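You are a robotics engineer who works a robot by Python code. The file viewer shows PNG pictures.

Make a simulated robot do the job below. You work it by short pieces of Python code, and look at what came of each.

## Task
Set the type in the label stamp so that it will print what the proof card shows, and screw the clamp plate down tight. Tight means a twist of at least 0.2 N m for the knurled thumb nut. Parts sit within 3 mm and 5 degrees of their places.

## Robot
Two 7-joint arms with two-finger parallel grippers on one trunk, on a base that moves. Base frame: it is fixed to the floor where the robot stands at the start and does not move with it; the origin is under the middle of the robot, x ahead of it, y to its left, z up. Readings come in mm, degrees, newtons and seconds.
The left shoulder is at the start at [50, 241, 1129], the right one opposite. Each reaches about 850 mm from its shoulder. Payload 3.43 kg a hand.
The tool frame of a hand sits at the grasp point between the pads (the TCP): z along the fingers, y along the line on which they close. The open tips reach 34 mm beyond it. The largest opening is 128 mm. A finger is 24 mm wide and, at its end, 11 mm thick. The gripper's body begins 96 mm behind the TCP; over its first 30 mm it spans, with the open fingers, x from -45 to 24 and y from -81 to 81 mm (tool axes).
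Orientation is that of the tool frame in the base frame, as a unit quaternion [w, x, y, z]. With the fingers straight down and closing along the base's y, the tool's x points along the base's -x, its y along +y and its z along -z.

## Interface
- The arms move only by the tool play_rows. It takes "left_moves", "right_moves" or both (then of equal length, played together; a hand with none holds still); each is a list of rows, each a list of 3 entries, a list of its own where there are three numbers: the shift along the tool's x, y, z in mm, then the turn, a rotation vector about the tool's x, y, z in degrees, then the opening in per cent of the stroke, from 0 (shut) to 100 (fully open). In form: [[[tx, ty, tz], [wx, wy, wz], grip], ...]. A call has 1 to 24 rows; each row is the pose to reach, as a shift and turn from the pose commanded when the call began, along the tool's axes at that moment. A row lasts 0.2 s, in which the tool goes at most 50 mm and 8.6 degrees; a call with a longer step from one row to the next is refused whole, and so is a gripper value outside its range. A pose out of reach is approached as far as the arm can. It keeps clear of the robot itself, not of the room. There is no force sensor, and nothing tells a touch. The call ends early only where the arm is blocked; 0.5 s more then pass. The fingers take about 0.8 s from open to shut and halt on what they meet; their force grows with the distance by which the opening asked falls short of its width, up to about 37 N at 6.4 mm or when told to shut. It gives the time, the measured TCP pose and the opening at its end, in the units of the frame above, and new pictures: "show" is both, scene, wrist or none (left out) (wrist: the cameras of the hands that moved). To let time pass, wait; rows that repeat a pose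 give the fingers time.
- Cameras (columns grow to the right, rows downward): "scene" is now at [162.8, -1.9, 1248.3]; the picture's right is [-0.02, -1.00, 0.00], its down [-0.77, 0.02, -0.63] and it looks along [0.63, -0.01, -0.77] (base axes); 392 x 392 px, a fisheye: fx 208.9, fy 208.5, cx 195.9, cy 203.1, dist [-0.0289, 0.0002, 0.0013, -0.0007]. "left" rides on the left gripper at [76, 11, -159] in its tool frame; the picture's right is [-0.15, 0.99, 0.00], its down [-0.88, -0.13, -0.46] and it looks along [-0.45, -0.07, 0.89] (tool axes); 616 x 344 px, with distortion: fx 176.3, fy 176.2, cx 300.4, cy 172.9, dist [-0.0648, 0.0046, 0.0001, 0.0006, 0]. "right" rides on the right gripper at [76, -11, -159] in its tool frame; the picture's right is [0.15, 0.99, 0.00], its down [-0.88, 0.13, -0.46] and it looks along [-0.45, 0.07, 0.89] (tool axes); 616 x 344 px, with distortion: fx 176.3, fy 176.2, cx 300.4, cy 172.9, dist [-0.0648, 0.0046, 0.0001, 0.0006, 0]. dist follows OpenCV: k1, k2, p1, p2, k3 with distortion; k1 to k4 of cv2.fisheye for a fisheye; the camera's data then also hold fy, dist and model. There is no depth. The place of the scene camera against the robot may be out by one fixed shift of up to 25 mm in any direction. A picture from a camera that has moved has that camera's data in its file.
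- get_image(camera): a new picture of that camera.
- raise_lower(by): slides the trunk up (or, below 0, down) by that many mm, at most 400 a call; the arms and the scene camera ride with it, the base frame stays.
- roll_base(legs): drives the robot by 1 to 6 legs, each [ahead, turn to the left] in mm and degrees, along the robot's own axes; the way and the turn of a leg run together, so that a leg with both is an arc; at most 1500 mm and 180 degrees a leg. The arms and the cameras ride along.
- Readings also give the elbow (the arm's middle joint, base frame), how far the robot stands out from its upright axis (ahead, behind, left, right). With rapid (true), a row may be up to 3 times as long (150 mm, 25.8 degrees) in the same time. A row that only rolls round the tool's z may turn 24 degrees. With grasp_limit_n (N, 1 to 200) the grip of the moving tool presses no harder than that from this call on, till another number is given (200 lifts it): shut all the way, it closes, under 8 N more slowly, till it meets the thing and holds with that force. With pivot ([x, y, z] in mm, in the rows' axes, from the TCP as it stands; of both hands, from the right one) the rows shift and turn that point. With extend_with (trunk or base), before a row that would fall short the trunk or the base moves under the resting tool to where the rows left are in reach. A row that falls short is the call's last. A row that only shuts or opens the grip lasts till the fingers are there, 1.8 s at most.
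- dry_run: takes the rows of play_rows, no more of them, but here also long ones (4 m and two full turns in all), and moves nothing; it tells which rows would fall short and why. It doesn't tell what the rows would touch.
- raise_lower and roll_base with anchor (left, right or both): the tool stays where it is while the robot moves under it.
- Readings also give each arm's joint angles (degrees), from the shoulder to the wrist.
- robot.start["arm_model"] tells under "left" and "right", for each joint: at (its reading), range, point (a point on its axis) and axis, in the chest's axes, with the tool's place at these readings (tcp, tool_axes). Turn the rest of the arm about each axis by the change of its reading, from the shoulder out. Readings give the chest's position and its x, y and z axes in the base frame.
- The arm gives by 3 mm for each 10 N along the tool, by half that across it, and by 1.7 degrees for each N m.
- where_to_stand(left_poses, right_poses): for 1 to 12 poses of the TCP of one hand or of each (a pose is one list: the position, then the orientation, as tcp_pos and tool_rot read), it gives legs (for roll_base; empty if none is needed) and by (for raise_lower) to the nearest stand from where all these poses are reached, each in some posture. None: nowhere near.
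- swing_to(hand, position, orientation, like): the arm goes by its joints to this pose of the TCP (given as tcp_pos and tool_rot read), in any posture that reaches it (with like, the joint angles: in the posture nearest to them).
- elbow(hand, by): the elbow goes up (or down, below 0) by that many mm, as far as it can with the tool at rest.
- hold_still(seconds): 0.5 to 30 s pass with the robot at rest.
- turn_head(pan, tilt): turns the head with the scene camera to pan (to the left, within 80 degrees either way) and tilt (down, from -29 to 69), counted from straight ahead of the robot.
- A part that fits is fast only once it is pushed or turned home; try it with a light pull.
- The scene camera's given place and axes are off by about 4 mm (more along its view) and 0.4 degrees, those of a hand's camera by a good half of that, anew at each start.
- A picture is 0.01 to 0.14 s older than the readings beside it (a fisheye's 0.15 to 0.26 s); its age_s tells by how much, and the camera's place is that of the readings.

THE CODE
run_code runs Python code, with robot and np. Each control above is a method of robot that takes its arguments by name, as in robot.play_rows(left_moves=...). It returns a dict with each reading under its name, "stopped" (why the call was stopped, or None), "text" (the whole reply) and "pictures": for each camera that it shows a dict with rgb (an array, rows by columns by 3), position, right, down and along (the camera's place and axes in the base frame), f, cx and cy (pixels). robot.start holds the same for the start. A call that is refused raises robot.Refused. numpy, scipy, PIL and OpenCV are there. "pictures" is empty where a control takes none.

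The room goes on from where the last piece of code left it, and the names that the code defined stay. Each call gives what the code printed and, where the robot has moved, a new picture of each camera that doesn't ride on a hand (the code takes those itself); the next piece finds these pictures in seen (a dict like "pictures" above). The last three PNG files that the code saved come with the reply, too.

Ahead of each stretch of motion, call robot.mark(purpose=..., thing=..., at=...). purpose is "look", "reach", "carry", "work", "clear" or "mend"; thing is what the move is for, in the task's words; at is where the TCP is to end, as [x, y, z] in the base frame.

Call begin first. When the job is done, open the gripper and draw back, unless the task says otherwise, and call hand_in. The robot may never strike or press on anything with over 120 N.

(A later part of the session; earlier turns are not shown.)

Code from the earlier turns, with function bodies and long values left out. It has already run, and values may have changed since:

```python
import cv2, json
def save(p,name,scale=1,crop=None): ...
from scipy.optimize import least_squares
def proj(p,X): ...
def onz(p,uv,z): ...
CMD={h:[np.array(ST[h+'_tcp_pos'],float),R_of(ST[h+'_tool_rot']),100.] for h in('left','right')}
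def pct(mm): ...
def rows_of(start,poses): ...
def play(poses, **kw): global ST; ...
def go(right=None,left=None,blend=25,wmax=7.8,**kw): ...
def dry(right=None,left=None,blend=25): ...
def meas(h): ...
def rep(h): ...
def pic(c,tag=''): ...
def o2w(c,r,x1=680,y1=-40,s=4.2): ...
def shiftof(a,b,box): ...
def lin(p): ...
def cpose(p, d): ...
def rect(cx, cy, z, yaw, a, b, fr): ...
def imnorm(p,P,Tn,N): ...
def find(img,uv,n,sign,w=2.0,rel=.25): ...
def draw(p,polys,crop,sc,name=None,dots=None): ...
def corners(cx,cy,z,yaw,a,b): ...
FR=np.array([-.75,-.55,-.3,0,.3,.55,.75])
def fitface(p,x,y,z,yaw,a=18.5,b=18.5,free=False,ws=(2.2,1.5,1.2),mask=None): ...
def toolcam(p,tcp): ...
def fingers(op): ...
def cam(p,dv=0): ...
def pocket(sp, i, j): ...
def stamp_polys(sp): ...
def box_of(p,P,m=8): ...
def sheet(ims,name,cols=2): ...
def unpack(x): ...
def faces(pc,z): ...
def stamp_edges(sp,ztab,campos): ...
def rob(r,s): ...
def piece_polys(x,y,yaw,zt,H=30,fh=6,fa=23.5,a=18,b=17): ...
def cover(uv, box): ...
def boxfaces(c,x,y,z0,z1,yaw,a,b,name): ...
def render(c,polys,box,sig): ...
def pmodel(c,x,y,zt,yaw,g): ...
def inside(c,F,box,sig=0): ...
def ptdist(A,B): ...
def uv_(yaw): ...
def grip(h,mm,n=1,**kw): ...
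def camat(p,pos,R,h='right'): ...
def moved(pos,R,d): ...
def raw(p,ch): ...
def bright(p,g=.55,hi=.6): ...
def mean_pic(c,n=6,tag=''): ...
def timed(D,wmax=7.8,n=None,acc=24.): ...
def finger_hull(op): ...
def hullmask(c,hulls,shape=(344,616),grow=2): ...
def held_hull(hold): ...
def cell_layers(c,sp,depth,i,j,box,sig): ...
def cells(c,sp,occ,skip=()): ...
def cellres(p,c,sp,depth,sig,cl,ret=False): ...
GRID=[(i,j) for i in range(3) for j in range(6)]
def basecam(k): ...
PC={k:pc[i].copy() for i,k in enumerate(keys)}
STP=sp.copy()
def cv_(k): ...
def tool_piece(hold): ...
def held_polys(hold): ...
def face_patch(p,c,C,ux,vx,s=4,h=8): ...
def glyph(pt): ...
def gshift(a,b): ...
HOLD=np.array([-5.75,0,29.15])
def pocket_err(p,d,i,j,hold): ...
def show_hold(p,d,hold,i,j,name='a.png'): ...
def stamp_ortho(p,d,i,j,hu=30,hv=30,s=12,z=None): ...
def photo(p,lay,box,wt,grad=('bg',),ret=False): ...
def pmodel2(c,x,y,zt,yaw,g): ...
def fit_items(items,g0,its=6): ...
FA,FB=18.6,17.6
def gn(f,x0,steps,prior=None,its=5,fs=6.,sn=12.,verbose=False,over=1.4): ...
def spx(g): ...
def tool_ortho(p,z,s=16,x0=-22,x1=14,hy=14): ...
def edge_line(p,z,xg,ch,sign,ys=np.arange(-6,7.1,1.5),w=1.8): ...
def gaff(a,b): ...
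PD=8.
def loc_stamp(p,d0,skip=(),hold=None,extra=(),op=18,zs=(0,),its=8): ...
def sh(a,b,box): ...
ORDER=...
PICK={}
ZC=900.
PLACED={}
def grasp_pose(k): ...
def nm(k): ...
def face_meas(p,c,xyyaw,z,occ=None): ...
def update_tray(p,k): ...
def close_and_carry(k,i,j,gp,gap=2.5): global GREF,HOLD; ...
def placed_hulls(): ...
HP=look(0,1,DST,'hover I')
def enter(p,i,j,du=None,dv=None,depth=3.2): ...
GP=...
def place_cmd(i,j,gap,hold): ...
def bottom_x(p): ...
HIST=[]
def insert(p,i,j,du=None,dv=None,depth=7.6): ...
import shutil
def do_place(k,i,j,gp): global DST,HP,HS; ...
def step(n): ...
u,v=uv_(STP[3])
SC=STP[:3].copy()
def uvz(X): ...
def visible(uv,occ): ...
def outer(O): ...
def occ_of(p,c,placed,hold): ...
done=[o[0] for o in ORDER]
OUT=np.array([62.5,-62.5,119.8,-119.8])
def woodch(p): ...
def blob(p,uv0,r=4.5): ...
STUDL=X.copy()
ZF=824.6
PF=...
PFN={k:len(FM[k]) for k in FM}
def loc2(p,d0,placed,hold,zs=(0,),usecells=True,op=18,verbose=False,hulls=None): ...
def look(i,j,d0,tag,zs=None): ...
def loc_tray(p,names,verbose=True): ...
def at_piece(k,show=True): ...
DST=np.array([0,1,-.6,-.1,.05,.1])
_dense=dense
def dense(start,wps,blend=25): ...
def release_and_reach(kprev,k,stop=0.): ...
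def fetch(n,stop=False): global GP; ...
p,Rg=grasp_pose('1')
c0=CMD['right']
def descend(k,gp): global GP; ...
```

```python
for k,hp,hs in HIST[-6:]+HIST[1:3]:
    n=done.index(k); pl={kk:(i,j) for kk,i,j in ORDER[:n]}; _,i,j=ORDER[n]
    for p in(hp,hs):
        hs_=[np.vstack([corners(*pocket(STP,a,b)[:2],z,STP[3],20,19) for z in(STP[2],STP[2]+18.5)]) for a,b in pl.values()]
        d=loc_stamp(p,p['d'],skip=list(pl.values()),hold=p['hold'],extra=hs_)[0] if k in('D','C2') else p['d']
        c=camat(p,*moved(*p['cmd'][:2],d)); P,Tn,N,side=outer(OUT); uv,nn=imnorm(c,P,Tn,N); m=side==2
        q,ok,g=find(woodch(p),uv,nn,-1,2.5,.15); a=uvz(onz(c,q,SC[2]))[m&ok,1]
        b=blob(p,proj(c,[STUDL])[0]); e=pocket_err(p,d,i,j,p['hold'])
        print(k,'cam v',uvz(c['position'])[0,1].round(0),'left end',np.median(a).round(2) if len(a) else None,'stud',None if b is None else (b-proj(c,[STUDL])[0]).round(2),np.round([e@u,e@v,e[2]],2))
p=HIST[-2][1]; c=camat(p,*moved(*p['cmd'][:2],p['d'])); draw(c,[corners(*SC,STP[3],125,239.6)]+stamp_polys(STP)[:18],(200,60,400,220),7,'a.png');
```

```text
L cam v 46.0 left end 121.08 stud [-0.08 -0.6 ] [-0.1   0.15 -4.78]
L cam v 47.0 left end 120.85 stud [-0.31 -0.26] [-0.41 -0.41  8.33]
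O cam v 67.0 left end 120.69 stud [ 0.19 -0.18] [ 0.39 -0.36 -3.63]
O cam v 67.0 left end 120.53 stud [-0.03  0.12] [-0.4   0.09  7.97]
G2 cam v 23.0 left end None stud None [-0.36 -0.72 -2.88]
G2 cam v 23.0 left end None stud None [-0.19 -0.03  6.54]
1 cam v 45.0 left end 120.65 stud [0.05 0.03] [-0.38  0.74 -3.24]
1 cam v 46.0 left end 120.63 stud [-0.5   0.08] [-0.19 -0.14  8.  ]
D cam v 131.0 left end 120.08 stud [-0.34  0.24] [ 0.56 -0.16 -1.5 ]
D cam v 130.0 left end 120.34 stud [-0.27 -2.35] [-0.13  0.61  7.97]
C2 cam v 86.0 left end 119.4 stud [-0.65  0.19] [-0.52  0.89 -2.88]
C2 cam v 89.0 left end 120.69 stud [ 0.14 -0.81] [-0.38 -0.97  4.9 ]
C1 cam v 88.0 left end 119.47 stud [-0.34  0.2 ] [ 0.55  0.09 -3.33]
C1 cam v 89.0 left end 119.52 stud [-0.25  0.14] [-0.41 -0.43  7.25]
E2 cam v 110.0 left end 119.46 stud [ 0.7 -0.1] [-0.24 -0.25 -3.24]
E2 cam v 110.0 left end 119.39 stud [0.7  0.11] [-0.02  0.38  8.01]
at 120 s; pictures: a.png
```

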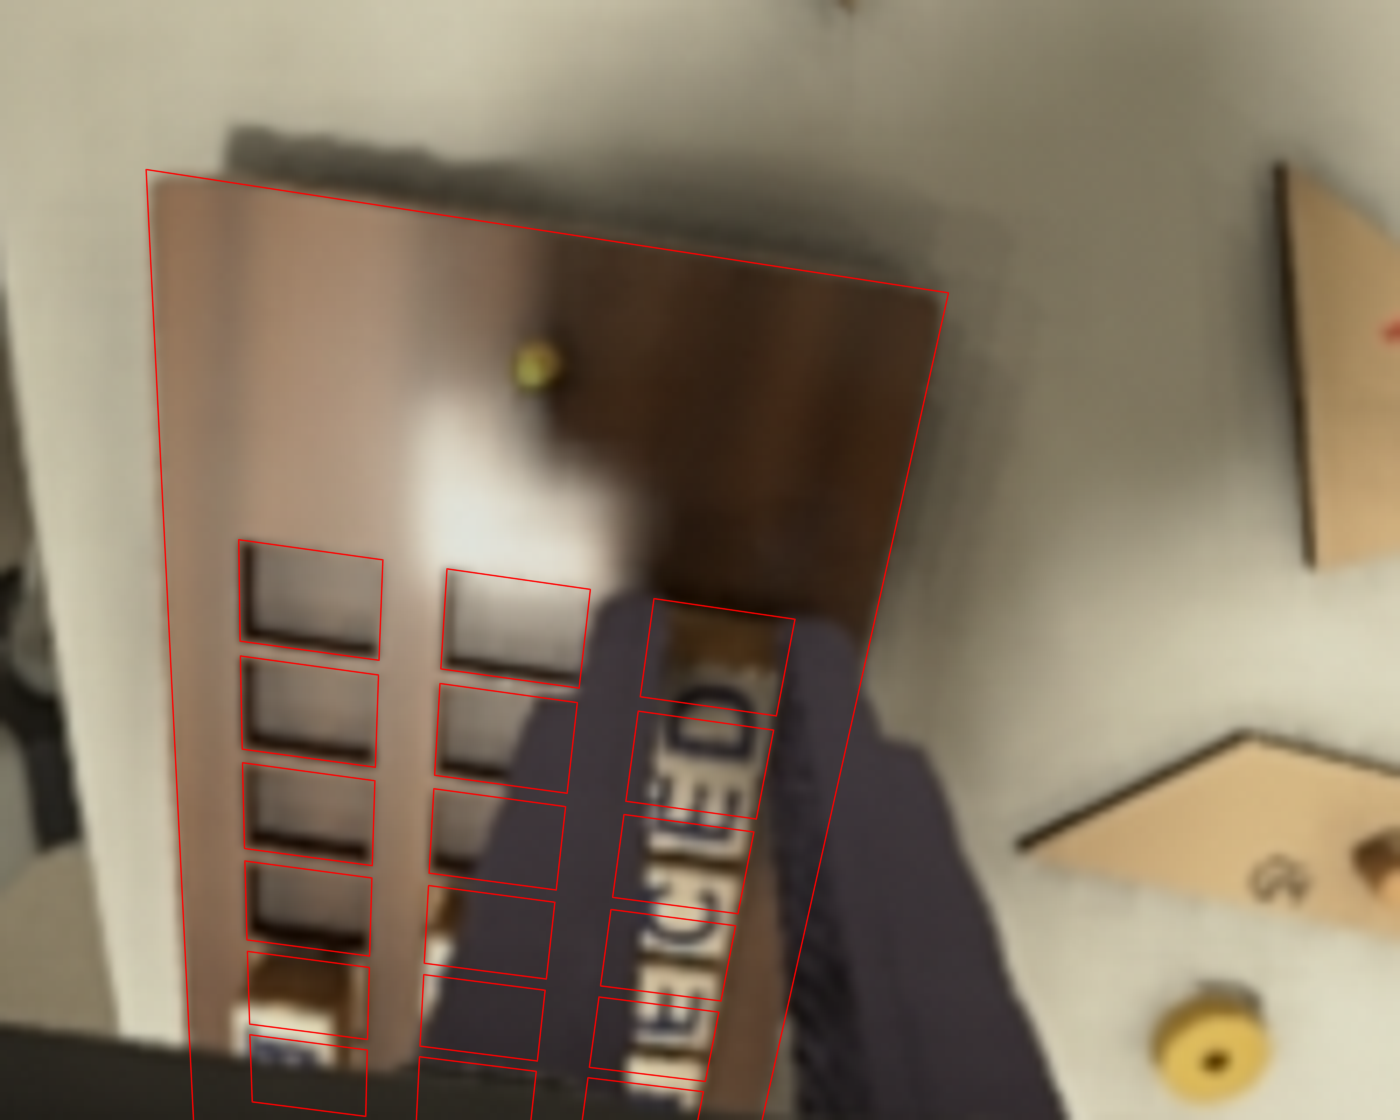

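```python
import inspect
def loc2(p,d0,placed,hold,zs=(0,),usecells=True,op=18,verbose=False,hulls=None):
    pos,R=p['cmd'][:2]; d=np.array(d0,float); p.pop('lin',None); p['wl']=116/(cv2.GaussianBlur(lin(p).mean(2),(0,0),2)+.004)**.55
    C=lambda x:camat(p,*moved(pos,R,x[:6]))
    def edges(d,w):
        c=C(d); o1,o2=occ_of(p,c,list(placed.values()),hold); E=[]
        cv=uvz(c['position'])[0,1]; shadow=cv>78
        P,Tn,N,side=outer(OUT+[0,0,.35 if cv>121 else -.35*shadow,0]); uv,n=imnorm(c,P,Tn,N); q,ok,g=find(lin(p)[...,2]**.7,uv,n,1,w,.15)
        if shadow: q2,ok2,_=find(woodch(p),uv,n,-1,w,.15); m=side==2; q[m]=q2[m]; ok[m]=ok2[m]
        ok&=visible(uv,o2)&(side<3); E.append((P[ok],q[ok],n[ok],np.where(side[ok]==2,1.1 if shadow else .7,.55)))
        for k,(i,j) in placed.items():
            x=PF.get(k,np.r_[pocket(STP,i,j)[:2],STP[3]]); P,Tn,N=rect(x[0],x[1],ZF,x[2],FA,FB,FR); uv,n=imnorm(c,P,Tn,N); q,ok,g=find(raw(p,2),uv,n,-1,min(w,1.8),.15); ok&=visible(uv,o1)
            if ok.sum()>=18: E.append((P[ok],q[ok],n[ok],np.full(ok.sum(),.8 if k in PF else 1.3)))
        b=blob(p,proj(c,[STUDL])[0])
        if b is not None and np.linalg.norm(b-proj(c,[STUDL])[0])<w+.3: E.append((np.array([STUDL]*2),np.array([b,b]),np.eye(2),np.full(2,.6)))
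        return [np.concatenate([e[i] for e in E]) for i in range(4)],o2
    def eres(x,E): return rob(((proj(C(x),E[0])-E[1])*E[2]).sum(1),.5)/E[3]
    pri=np.r_[3,3,3,.1,.1,.4]; mu=np.r_[d0[:3],-.1,.05,0]
    for w in(3.5,2,1.5):
        E,o2=edges(d,w); d=least_squares(lambda x:np.r_[((proj(C(x),E[0])-E[1])*E[2]).sum(1)/E[3],(x-mu)/pri],d,loss='soft_l1').x
    de=d.copy(); cl=cells(C(d),STP,o2,list(placed.values())) if usecells else []
    if cl:
        steps=np.array([.05,.05,.1,.02,.02,.03]); F=lambda x:cellres(p,C(x),STP,PD,.68,cl)
        for it in range(7):
            r0=F(d); J=np.stack([(F(d+e)-r0)/s for e,s in zip(np.diag(steps),steps)],1); w=1/(1+(r0/6)**2)/20**2
            r1=eres(d,E); J1=np.stack([(eres(d+e,E)-r1)/s for e,s in zip(np.diag(steps),steps)],1)
            dx=-np.linalg.solve(J.T@(J*w[:,None])+J1.T@J1+np.diag(1/pri**2),J.T@(r0*w)+J1.T@r1+(d-mu)/pri**2); d=d+dx*1.3
            if np.abs(dx/steps).max()<.3: break
    return d,de,len(cl),len(E[0]),float(((proj(C(d),E[0])-E[1])*E[2]).sum(1).std())
print(PC['K'],{k:PFN[k] for k in PFN})
p,Rg=grasp_pose('K'); c0=CMD['right']; t=dry([(np.r_[c0[0][:2],ZC-8],c0[1],c0[2]),(np.r_[p[:2],ZC-15],Rg,20),(p,Rg,20)]); print(t)
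if 'every row' in t[1]: step(12)
```

```text
[ 623.25033977 -170.80826348  -77.0216592 ] {'I': 5, 'E1': 7, 'C1': 9, 'E2': 11, 'P': 2, 'L': 1, 'O': 3, 'D': 2}
(15, 'every row is in reach')
right t 124.6 pos [ 626.  -170.2  836.7] err [-0.6  0.6  0.7] yaw -167.0 roterr [-0.37  0.19 -0.01] open 26.8 q [87.3, 51.0, -98.1, 98.7, -93.1, 80.5, 44.7] chest [118.2, 10.8, 1135.9]
tray loc [-0.03  0.52 -0.46 -0.    0.   -0.01] ['7'] rms 0.21
K in tool [-3.31 -0.24 23.11] turn 0.01
right t 129.2 pos [467.  149.5 860. ] err [-0.6  0.2 -0.5] yaw -82.1 roterr [-0.25  0.06  0.25] open 18.1 q [89.1, -0.4, -96.8, 91.7, -91.0, 83.5, 4.1] chest [117.6, 10.7, 1138.2]
hover K d [-0.09  0.28 -1.2  -0.12  0.09  0.21] rms 0.23 cells 2 edges 72 glyph (array([ 0.46, -0.31], dtype=float32), 0.977) | to go u,v,z [ 0.54  0.03 -3.62] [ 0.51  0.18 -3.27]
bottom edge 8.2
shift u,v 0.41 0.41
right t 130.7 pos [468.3 148.9 847.4] err [ 0.3 -0.9 -1.5] yaw -82.1 roterr [-0.25  0.06  0.25] open 18.1 q [88.1, -0.7, -97.8, 91.0, -92.0, 82.5, 3.9] chest [117.6, 10.6, 1138.2]
seat d [ 0.58  0.47 -0.8  -0.15  0.08  0.23] rms 0.25 cells 2 edges 66 glyph (array([ 0.41, -0.33], dtype=float32), 0.977) | to go u,v,z [-0.56 -0.45  7.6 ] [-0.53 -0.33  8.08]
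('K', 1, 4) seated
at 131 s; pictures: scene, b.png, c.png, a.png
```

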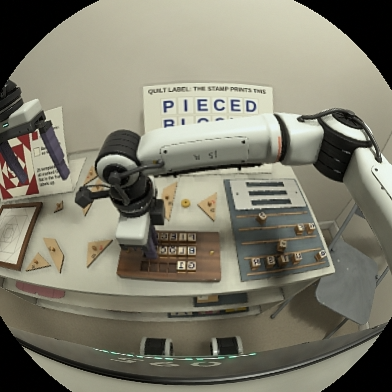

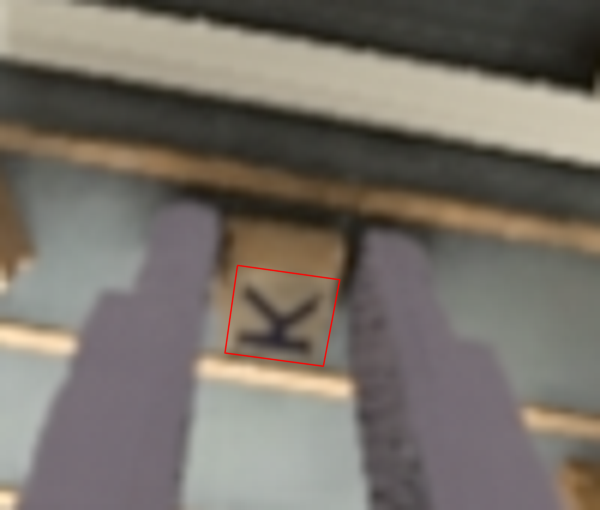

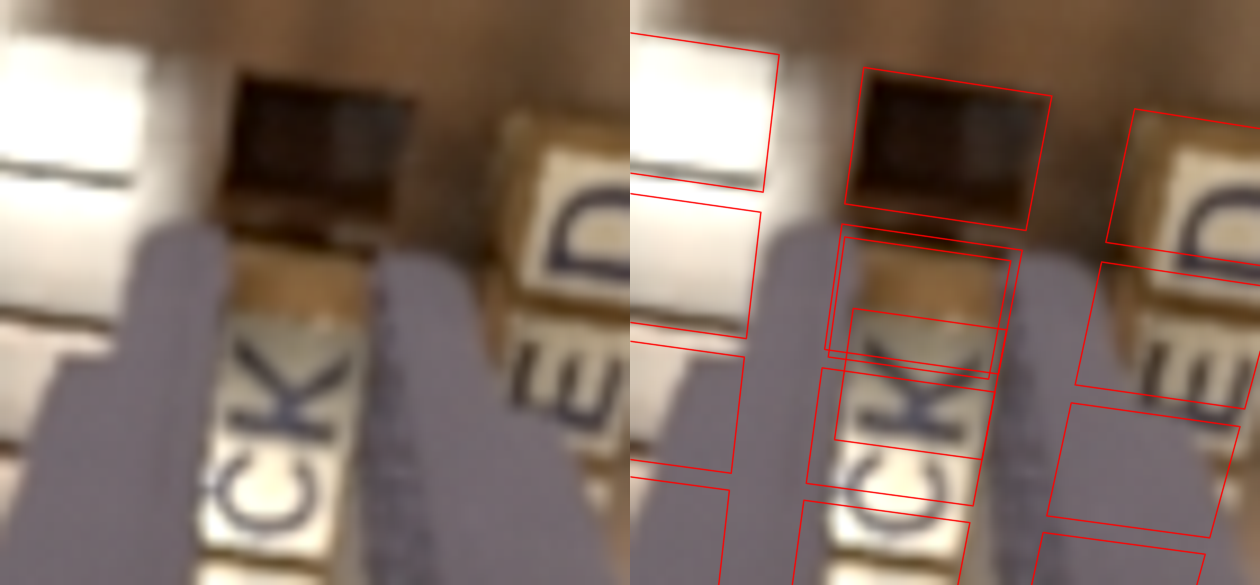

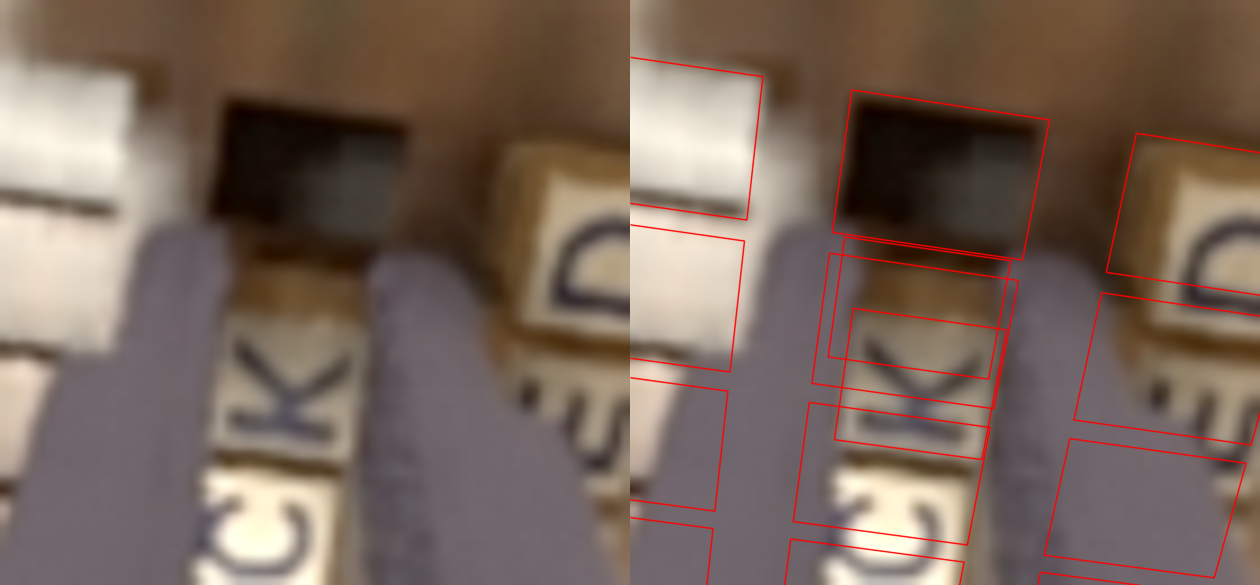

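```python
def to_hover(n,fetched=False):
    global HP
    if not fetched and not fetch(n): print('stop: check grasp'); return False
    k,i,j=ORDER[n]
    if not close_and_carry(k,i,j,GP,gap=3.3): return False
    HP=look(i,j,DST,'hover '+k); print('bottom edge',round(bottom_x(HP),2))
    c=camat(HP,*moved(*HP['cmd'][:2],HP['d']))
    draw(dict(c,rgb=bright(HP,.8,.9)['rgb']),[corners(*SC,STP[3],125,239.6)]+[corners(*pocket(STP,a,b),STP[3],24.9,18.65) for a,b in GRID if (a,b) not in PLACED.values()]+[corners(*PF.get(m,pocket(STP,*PLACED[m]))[:2],ZF,STP[3],18.4,17.4) for m in PLACED],(220,50,420,220),7,'c.png')
    return True
to_hover(13)
```

```text
right t 134.5 pos [ 482.1 -124.1  835.1] err [ 0.1  0.1 -0.9] yaw -78.4 roterr [-0.02  0.16  0.01] open 27.0 q [87.1, 52.7, -101.7, 128.9, -100.1, 80.4, -14.7] chest [118.0, 10.6, 1139.4]
tray loc [ 0.16  1.16 -0.5   0.01  0.01  0.08] ['7', 'R', 'S', 'T'] rms 0.2
S in tool [-3.84 -0.14 23.07] turn -0.08
right t 138.5 pos [464.8 173.  858.7] err [-0.1  1.7 -1.6] yaw -82.5 roterr [-0.06 -0.25 -0.07] open 17.7 q [89.5, -4.6, -96.6, 87.1, -90.4, 83.5, 3.9] chest [118.5, 10.5, 1135.1]
hover S d [ 0.68  0.68 -1.65 -0.1   0.05 -0.14] rms 0.29 cells 0 edges 42 glyph (array([-0.15,  0.08], dtype=float32), 0.967) | to go u,v,z [-0.56 -0.34 -3.01] [-0.56 -0.34 -3.01]
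bottom edge 8.3
at 139 s; pictures: scene, b.png, a.png, c.png
```

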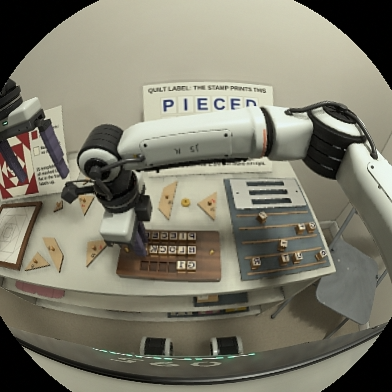

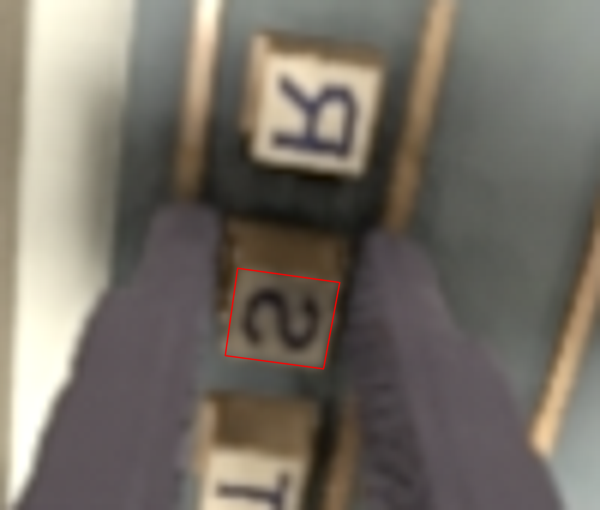

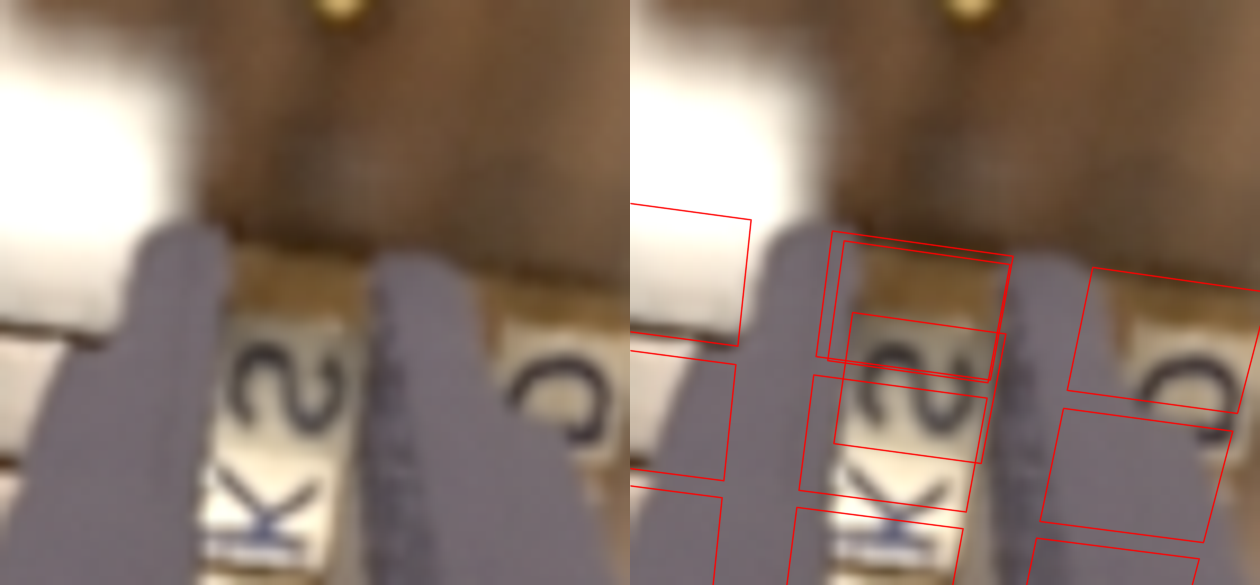

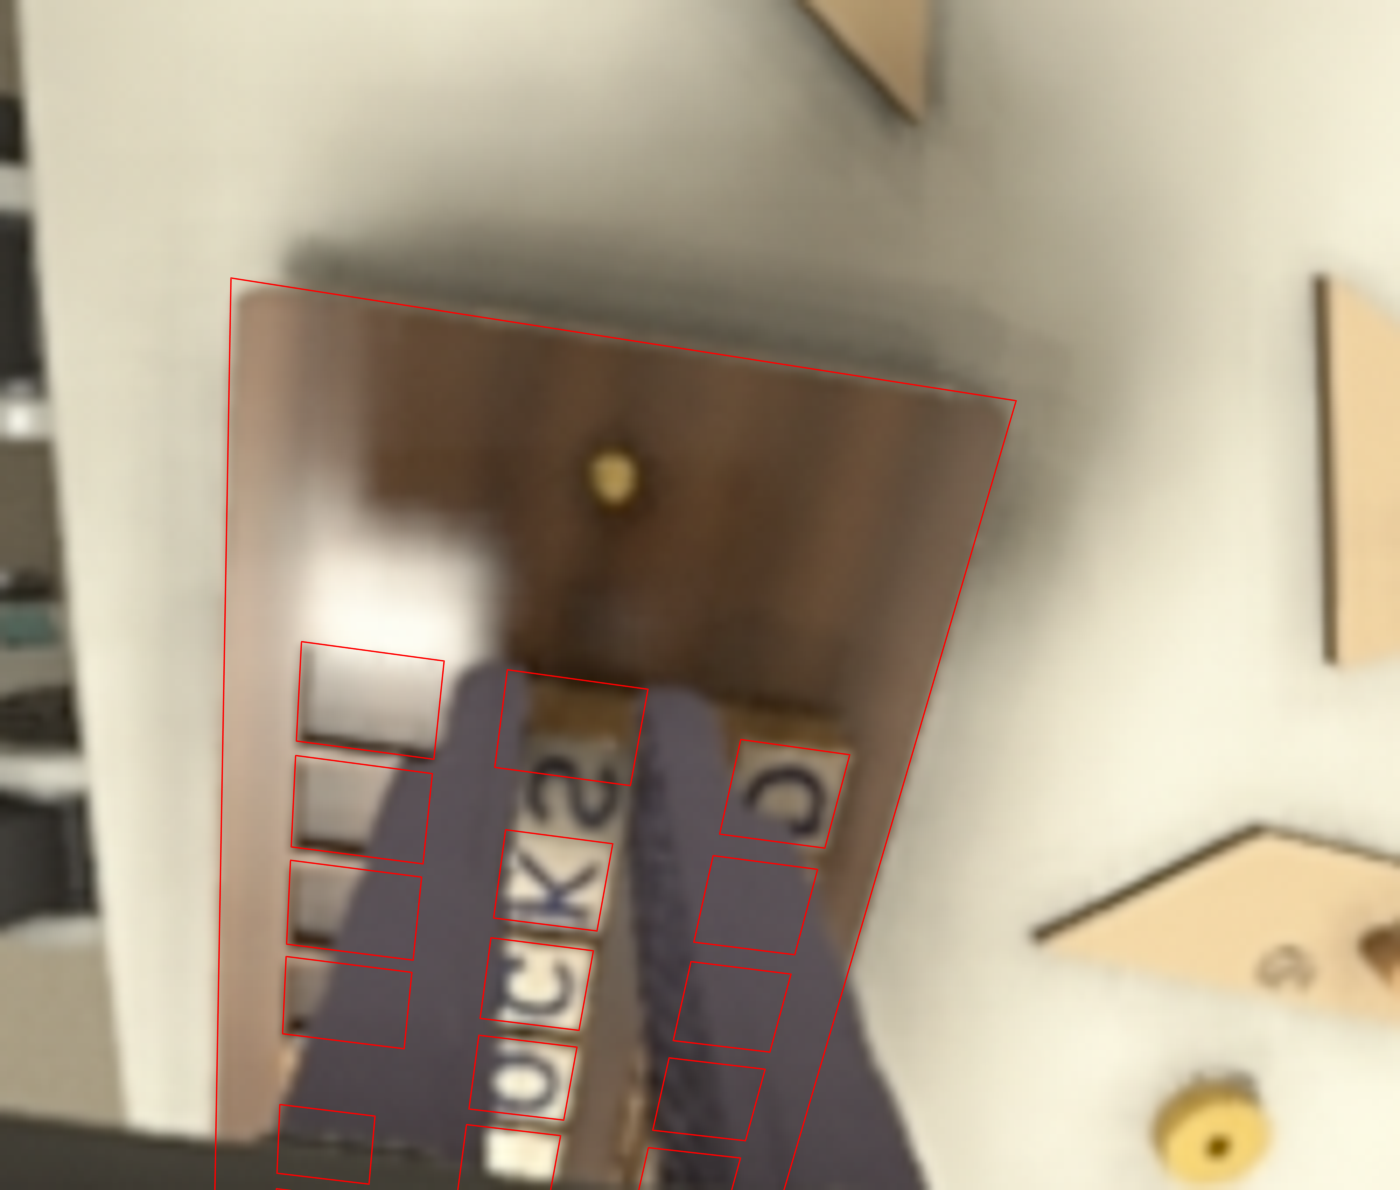

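```python
def cells(c,sp,occ,skip=()):
    out=[]
    for i in range(3):
        for j in range(6):
            if (i,j) in skip: continue
            F=corners(*pocket(sp,i,j),sp[3],sp[6]+7,sp[7]+5); uv=proj(c,F)
            if uv[:,1].min()<1: continue
            bx=box_of(c,[F],3); m=(inside(c,F,bx)>.5); wt=m&~occ[bx[1]:bx[3],bx[0]:bx[2]]
            if wt.sum()>.3*m.sum(): out.append((i,j,bx,wt.astype(float)))
    return out
d,de,nc,ne,sd=loc2(HP,HP['d'],PLACED,HOLD); e=pocket_err(HP,d,1,5,HOLD); print(d.round(2),nc,ne,sd,np.round([e@u,e@v,e[2]],2))
if abs((e-HP['e'])@v)<1:
    HP['d']=d; HP['e']=e; HS=insert(HP,1,5,depth=8.); HIST.append(('S',HP,HS))
```

```text
[ 0.61  1.55 -2.07 -0.09  0.05 -0.29] 1 42 0.5536336002053994 [-0.6  -1.23 -2.59]
shift u,v -0.43 -1.08
right t 140.2 pos [465.  170.6 848.1] err [ 0.3  0.5 -1.6] yaw -82.5 roterr [-0.06 -0.25 -0.07] open 17.7 q [88.5, -4.3, -97.5, 87.3, -91.3, 82.5, 3.9] chest [118.5, 10.5, 1135.1]
seat d [ 0.9   1.07 -1.4  -0.09  0.05 -0.14] rms 0.58 cells 1 edges 42 glyph (array([-0.16,  0.05], dtype=float32), 0.967) | to go u,v,z [-0.41  0.37  7.33] [-0.44  1.33  7.16]
at 140 s; pictures: scene, a.png
```

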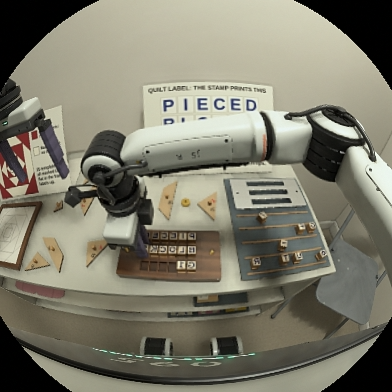

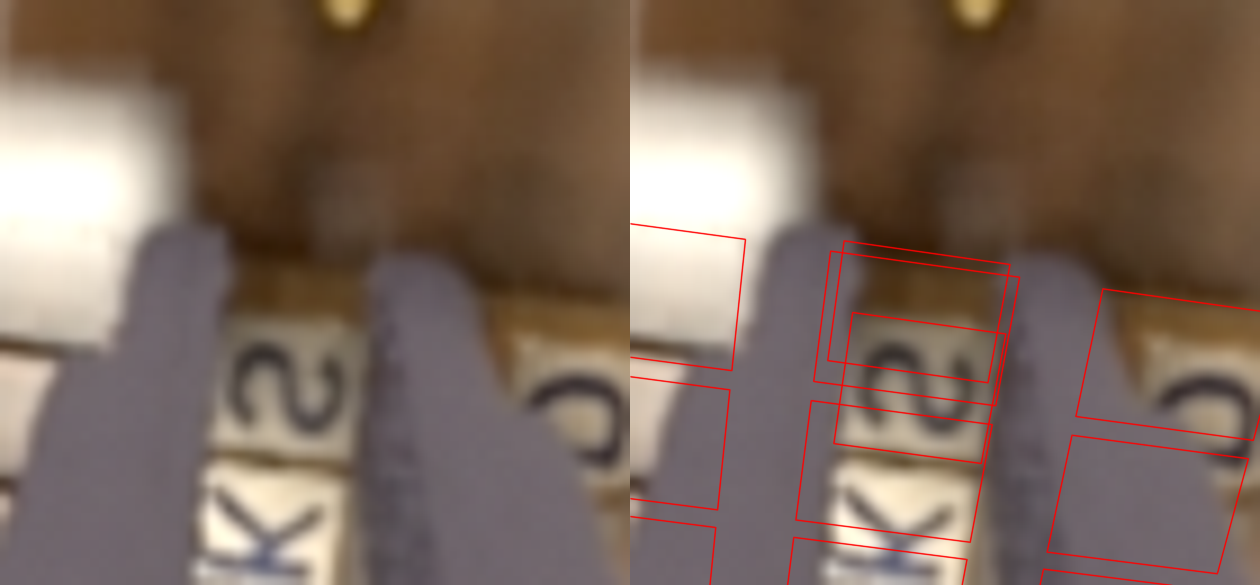

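```python
DST=np.array([.4,.8,-1,-.1,.05,.1])
step(14) and step(15)
```

```text
right t 143.8 pos [ 531.9 -157.6  835.1] err [ 0.1  0.2 -0.9] yaw -98.9 roterr [ 0.07 -0.09 -0.05] open 26.8 q [88.0, 57.4, -100.9, 120.8, -97.5, 79.8, -7.2] chest [118.5, 9.0, 1136.6]
tray loc [ 0.31  0.69 -0.01  0.04 -0.01  0.07] ['7', '-', 'R'] rms 0.17
- in tool [-5.44 -0.24 23.56] turn -0.07
right t 147.9 pos [436.5 103.3 861.5] err [-1.  -0.4  1.1] yaw -82.5 roterr [ 0.    0.   -0.07] open 17.8 q [89.7, 6.8, -97.5, 106.3, -92.5, 82.9, 11.7] chest [118.0, 9.8, 1137.2]
hover - d [ 0.44  0.6  -0.51 -0.1   0.04 -0.04] rms 0.21 cells 3 edges 269 glyph (array([-0.14, -0.49], dtype=float32), 0.974) | to go u,v,z [-0.06  0.09 -3.8 ] [-0.08  0.22 -3.8 ]
bottom edge 7.8
shift u,v 0.11 0.59
right t 149.4 pos [438.3 103.7 849.5] err [ 0.8 -0.6  0.9] yaw -82.5 roterr [ 0.09 -0.08 -0.07] open 17.8 q [88.7, 6.6, -98.6, 105.9, -93.9, 82.0, 11.8] chest [117.9, 9.8, 1137.1]
seat d [ 0.36  0.42 -0.14 -0.12  0.04 -0.07] rms 0.19 cells 3 edges 262 glyph (array([-0.14, -0.51], dtype=float32), 0.969) | to go u,v,z [-0.06 -0.32  7.63] [-0.15 -0.18  7.69]
('-', 2, 2) seated
right t 153.6 pos [ 593.9 -257.3  836.1] err [-0.3 -0.9  0.1] yaw -80.0 roterr [-0.09  0.07 -0.26] open 26.7 q [86.9, 67.2, -98.8, 107.3, -94.8, 79.3, -49.7] chest [117.6, 10.1, 1140.7]
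tray loc [-0.47  0.22  0.02  0.07  0.04 -0.15] ['F', 'G1', 'T', 'U', 'hex'] rms 0.24
G1 in tool [-3.05  0.68 23.59] turn 0.15
right t 158.1 pos [434.  123.4 858.2] err [-0.9  0.7 -2. ] yaw -82.3 roterr [0.   0.   0.09] open 17.8 q [89.8, 3.0, -97.6, 102.4, -91.7, 82.7, 11.3] chest [117.8, 10.8, 1138.0]
hover G1 d [-0.01  1.09 -1.64 -0.11  0.07  0.24] rms 0.24 cells 2 edges 212 glyph (array([-0.19,  0.04], dtype=float32), 0.963) | to go u,v,z [ 0.34 -0.56 -2.43] [ 0.23 -0.4  -2.21]
bottom edge 8.02
shift u,v 0.53 -0.38
right t 159.8 pos [434.4 122.5 848.5] err [-1.1  0.1 -1.3] yaw -82.3 roterr [0.   0.   0.09] open 17.8 q [88.9, 3.0, -98.6, 102.0, -92.9, 81.9, 11.2] chest [117.8, 10.8, 1138.0]
seat d [ 0.07  0.84 -1.19 -0.11  0.07  0.19] rms 0.26 cells 2 edges 206 glyph (array([-0.16,  0.04], dtype=float32), 0.969) | to go u,v,z [-0.23  0.08  7.55] [-0.44  0.35  7.9 ]
('G1', 2, 3) seated
at 160 s; pictures: scene, b.png, c.png, a.png
```

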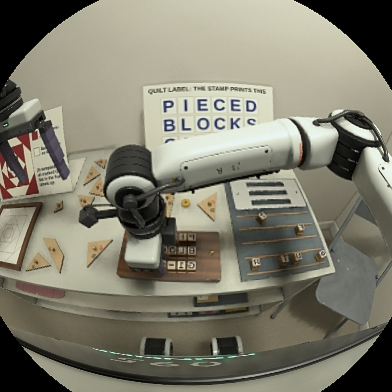

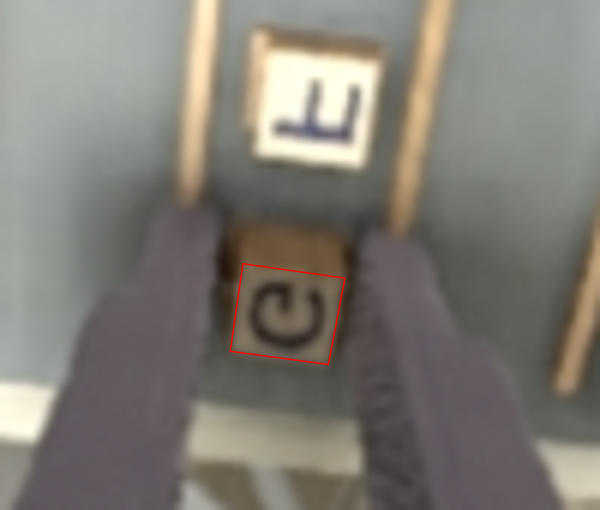

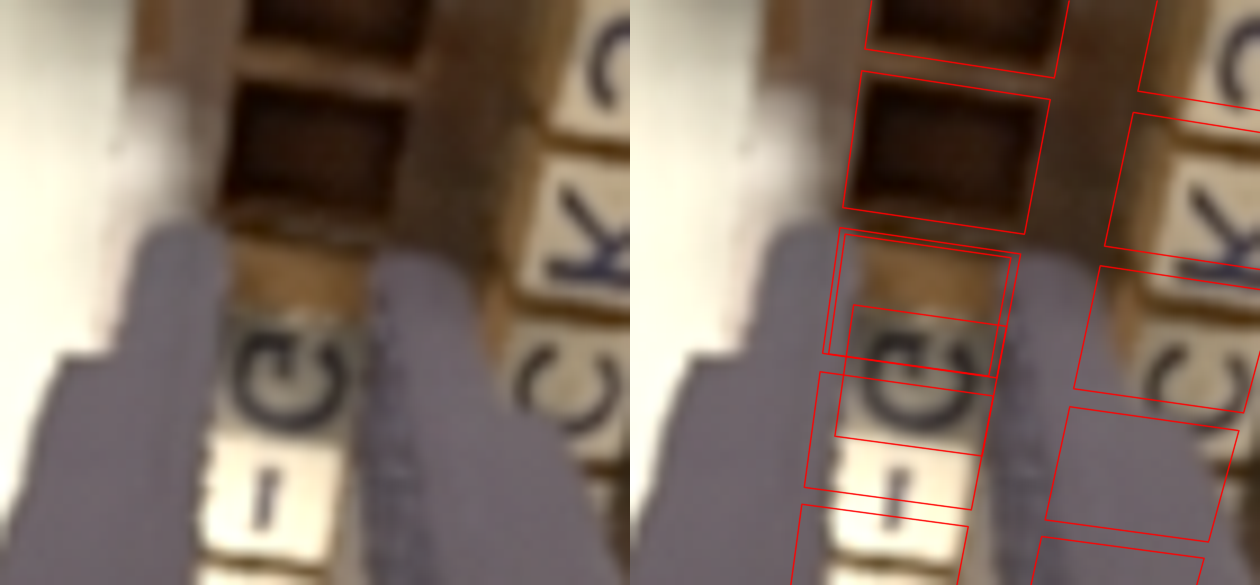

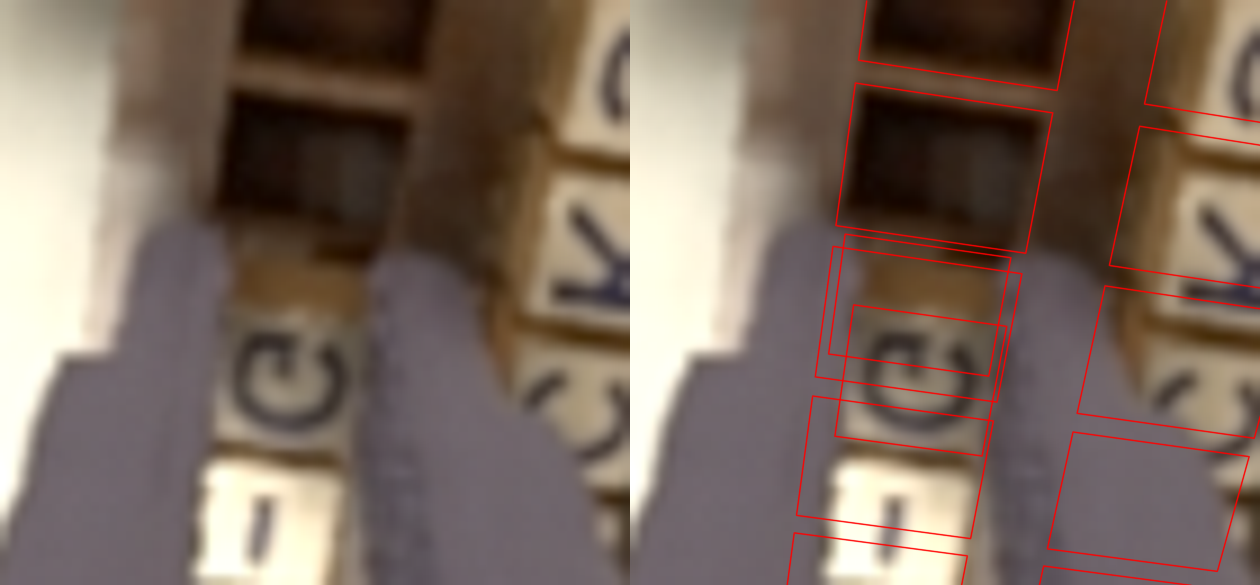

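```python
print(step(16)); G7=GP
save(GP,'b.png',4,(160,0,460,220))
```

```text
right t 163.4 pos [ 609.3 -107.8  836.1] err [0.4 0.  0.1] yaw -48.8 roterr [-0.15 -0.06  0.04] open 26.7 q [87.0, 42.7, -98.6, 100.1, -94.2, 80.1, -63.6] chest [118.3, 10.1, 1142.0]
tray loc [ 0.39  0.67 -0.05  0.04  0.05  0.  ] ['7', 'R', 'T', 'U'] rms 0.25
7 in tool [-3.24 -0.12 23.52] turn -0.0
right t 167.4 pos [432.3 144.7 859.6] err [ 0.1  0.7 -1. ] yaw -82.5 roterr [-0.16 -0.01 -0.07] open 17.6 q [91.5, -0.9, -98.5, 98.3, -89.7, 81.5, 11.1] chest [117.6, 10.5, 1134.6]
hover 7 d [ 1.    0.13 -1.67 -0.1   0.05  0.08] rms 0.23 cells 1 edges 147 glyph (array([0.09, 0.32], dtype=float32), 0.971) | to go u,v,z [-0.72  0.75 -2.83] [-0.8   0.86 -2.67]
bottom edge 8.64
shift u,v -0.67 0.75
right t 168.7 pos [430.9 146.3 856. ] err [-0.5  1.6  6.2] yaw -82.5 roterr [-0.17  0.15 -0.07] open 17.6 q [91.0, -1.3, -98.8, 97.8, -90.0, 81.2, 11.1] chest [116.6, 10.7, 1134.7]
seat d [ 0.11  0.68  5.12 -0.1   0.06  0.07] rms 0.23 cells 1 edges 146 glyph (array([0.06, 0.28], dtype=float32), 0.975) | to go u,v,z [ 0.75 -0.68  1.21] [ 0.69 -0.6   1.31]
('7', 2, 4) NOT seated
False
at 169 s; pictures: scene, c.png, a.png, b.png
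```

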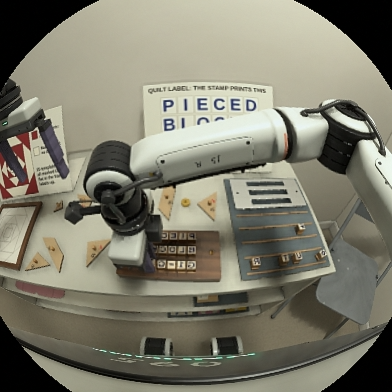

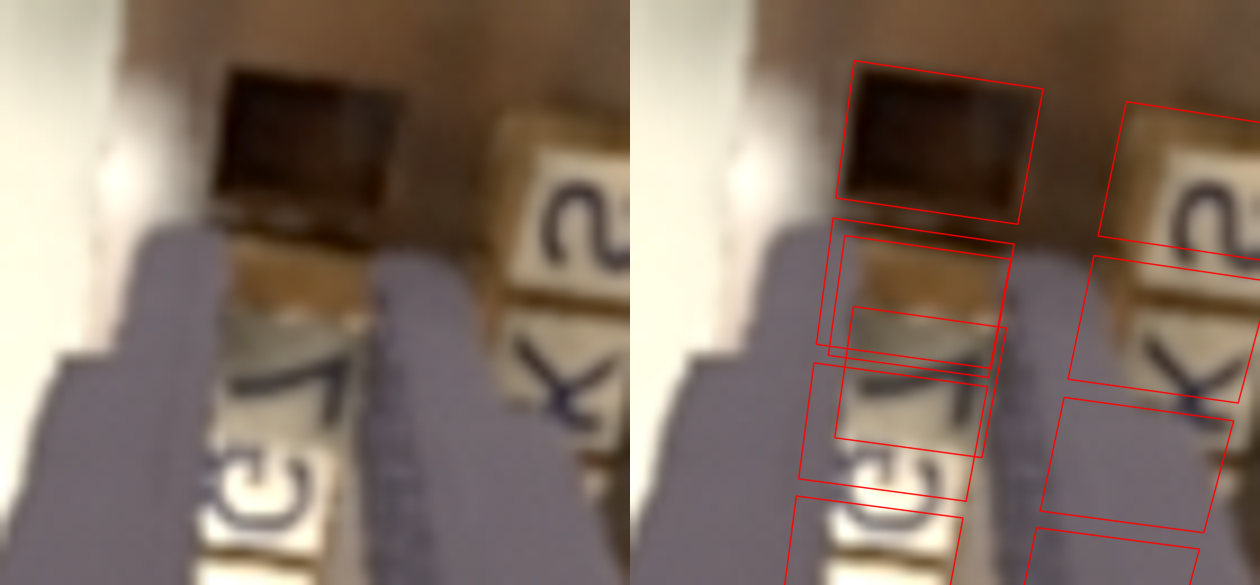

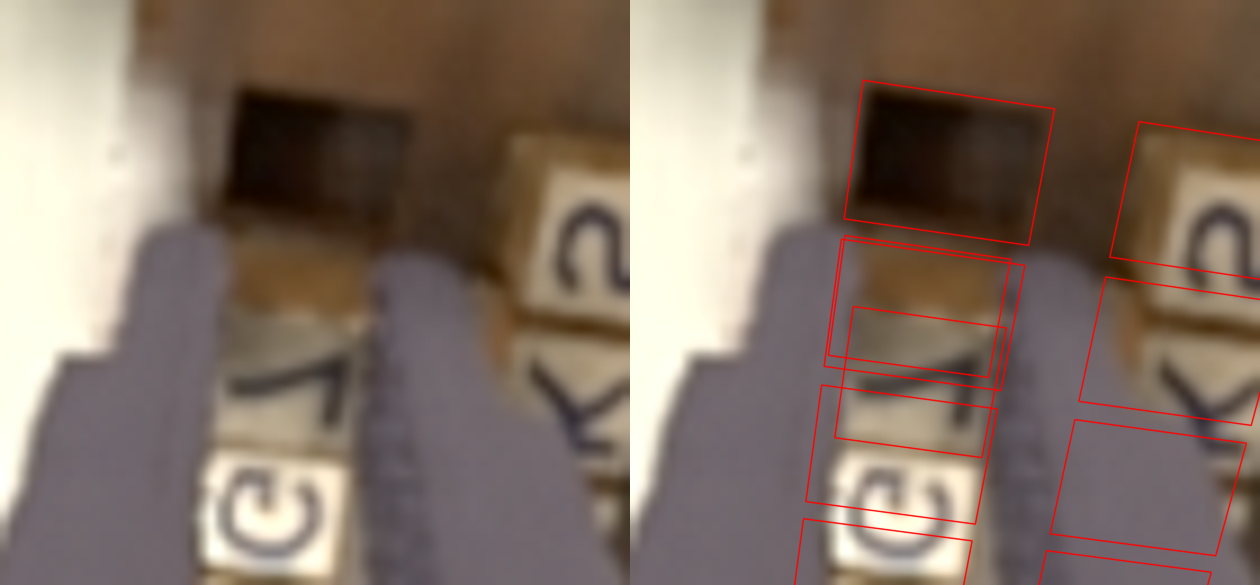

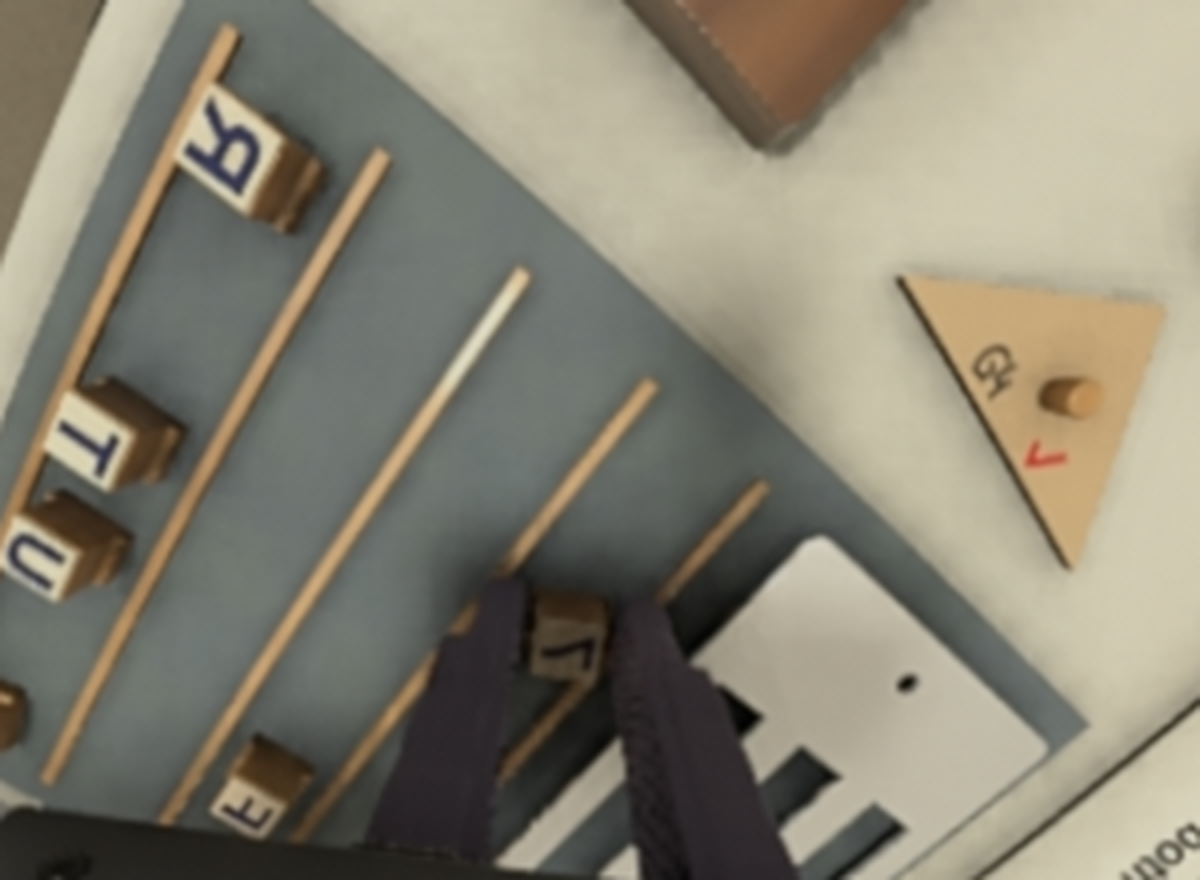

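```python
robot.mark(purpose='mend',thing='type 7',at=place_cmd(2,4,-7.5,HOLD).round(1).tolist())
c0=CMD['right']; lat=u*.6-v*.5
play({'right':[(c0[0]+[0,0,7],c0[1],c0[2]),(c0[0]+lat+[0,0,9],c0[1],c0[2])]}); rep('right')
HP=look(2,4,HP['d'],'hover 7b')
```

```text
right t 169.4 pos [431.5 145.1 857.4] err [-0.6  0.8 -1.4] yaw -82.3 roterr [-0.16 -0.01  0.09] open 17.6 q [91.3, -1.1, -98.6, 98.0, -89.9, 81.3, 11.0] chest [117.9, 11.3, 1134.3]
hover 7b d [ 0.09  1.34 -1.94 -0.1   0.07  0.11] rms 0.23 cells 1 edges 145 glyph (array([0.18, 0.28], dtype=float32), 0.972) | to go u,v,z [ 0.09 -0.84 -0.72] [ 0.04 -0.8  -0.58]
at 169 s; pictures: scene, a.png
```

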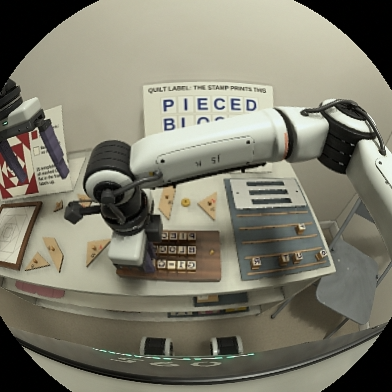

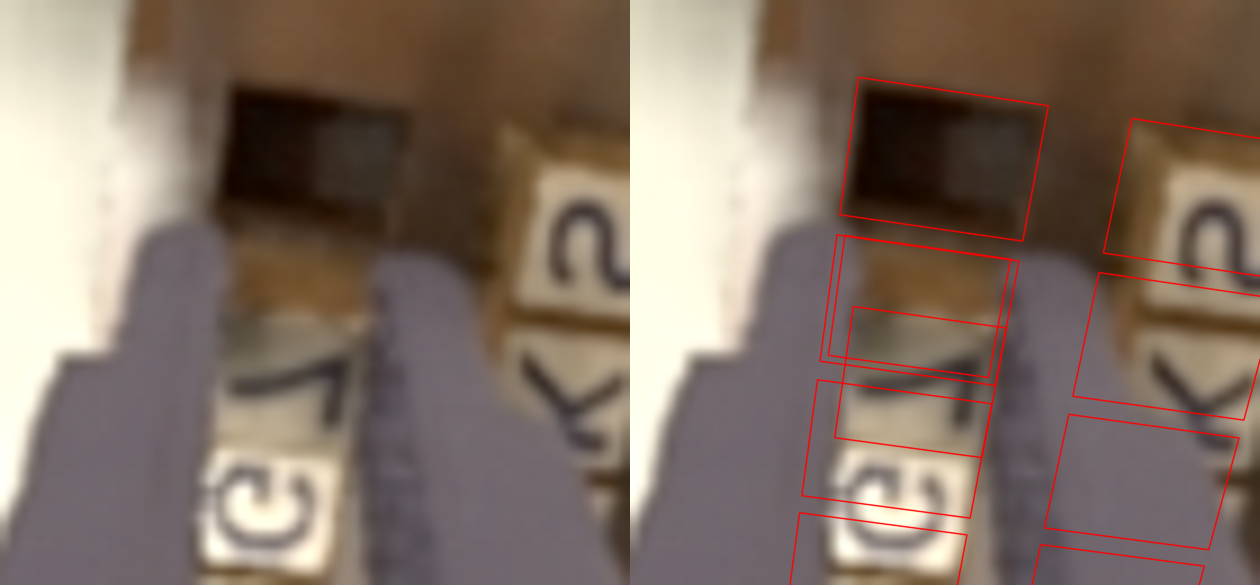

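```python
HS=insert(HP,2,4,depth=7.8); HIST.append(('7',HP,HS))
```

```text
shift u,v 0.1 -0.81
right t 170.9 pos [433.4 144.1 848.8] err [ 1.1  0.6 -1.4] yaw -82.5 roterr [ 0.    0.   -0.07] open 17.6 q [90.6, -1.1, -99.4, 98.0, -90.6, 80.7, 11.1] chest [117.9, 11.3, 1134.4]
seat d [ 0.39  1.18 -0.41 -0.1   0.06  0.08] rms 0.24 cells 1 edges 144 glyph (array([0.09, 0.25], dtype=float32), 0.977) | to go u,v,z [-0.29  0.18  6.27] [-0.37  0.35  6.41]
at 171 s; pictures: scene, a.png
```

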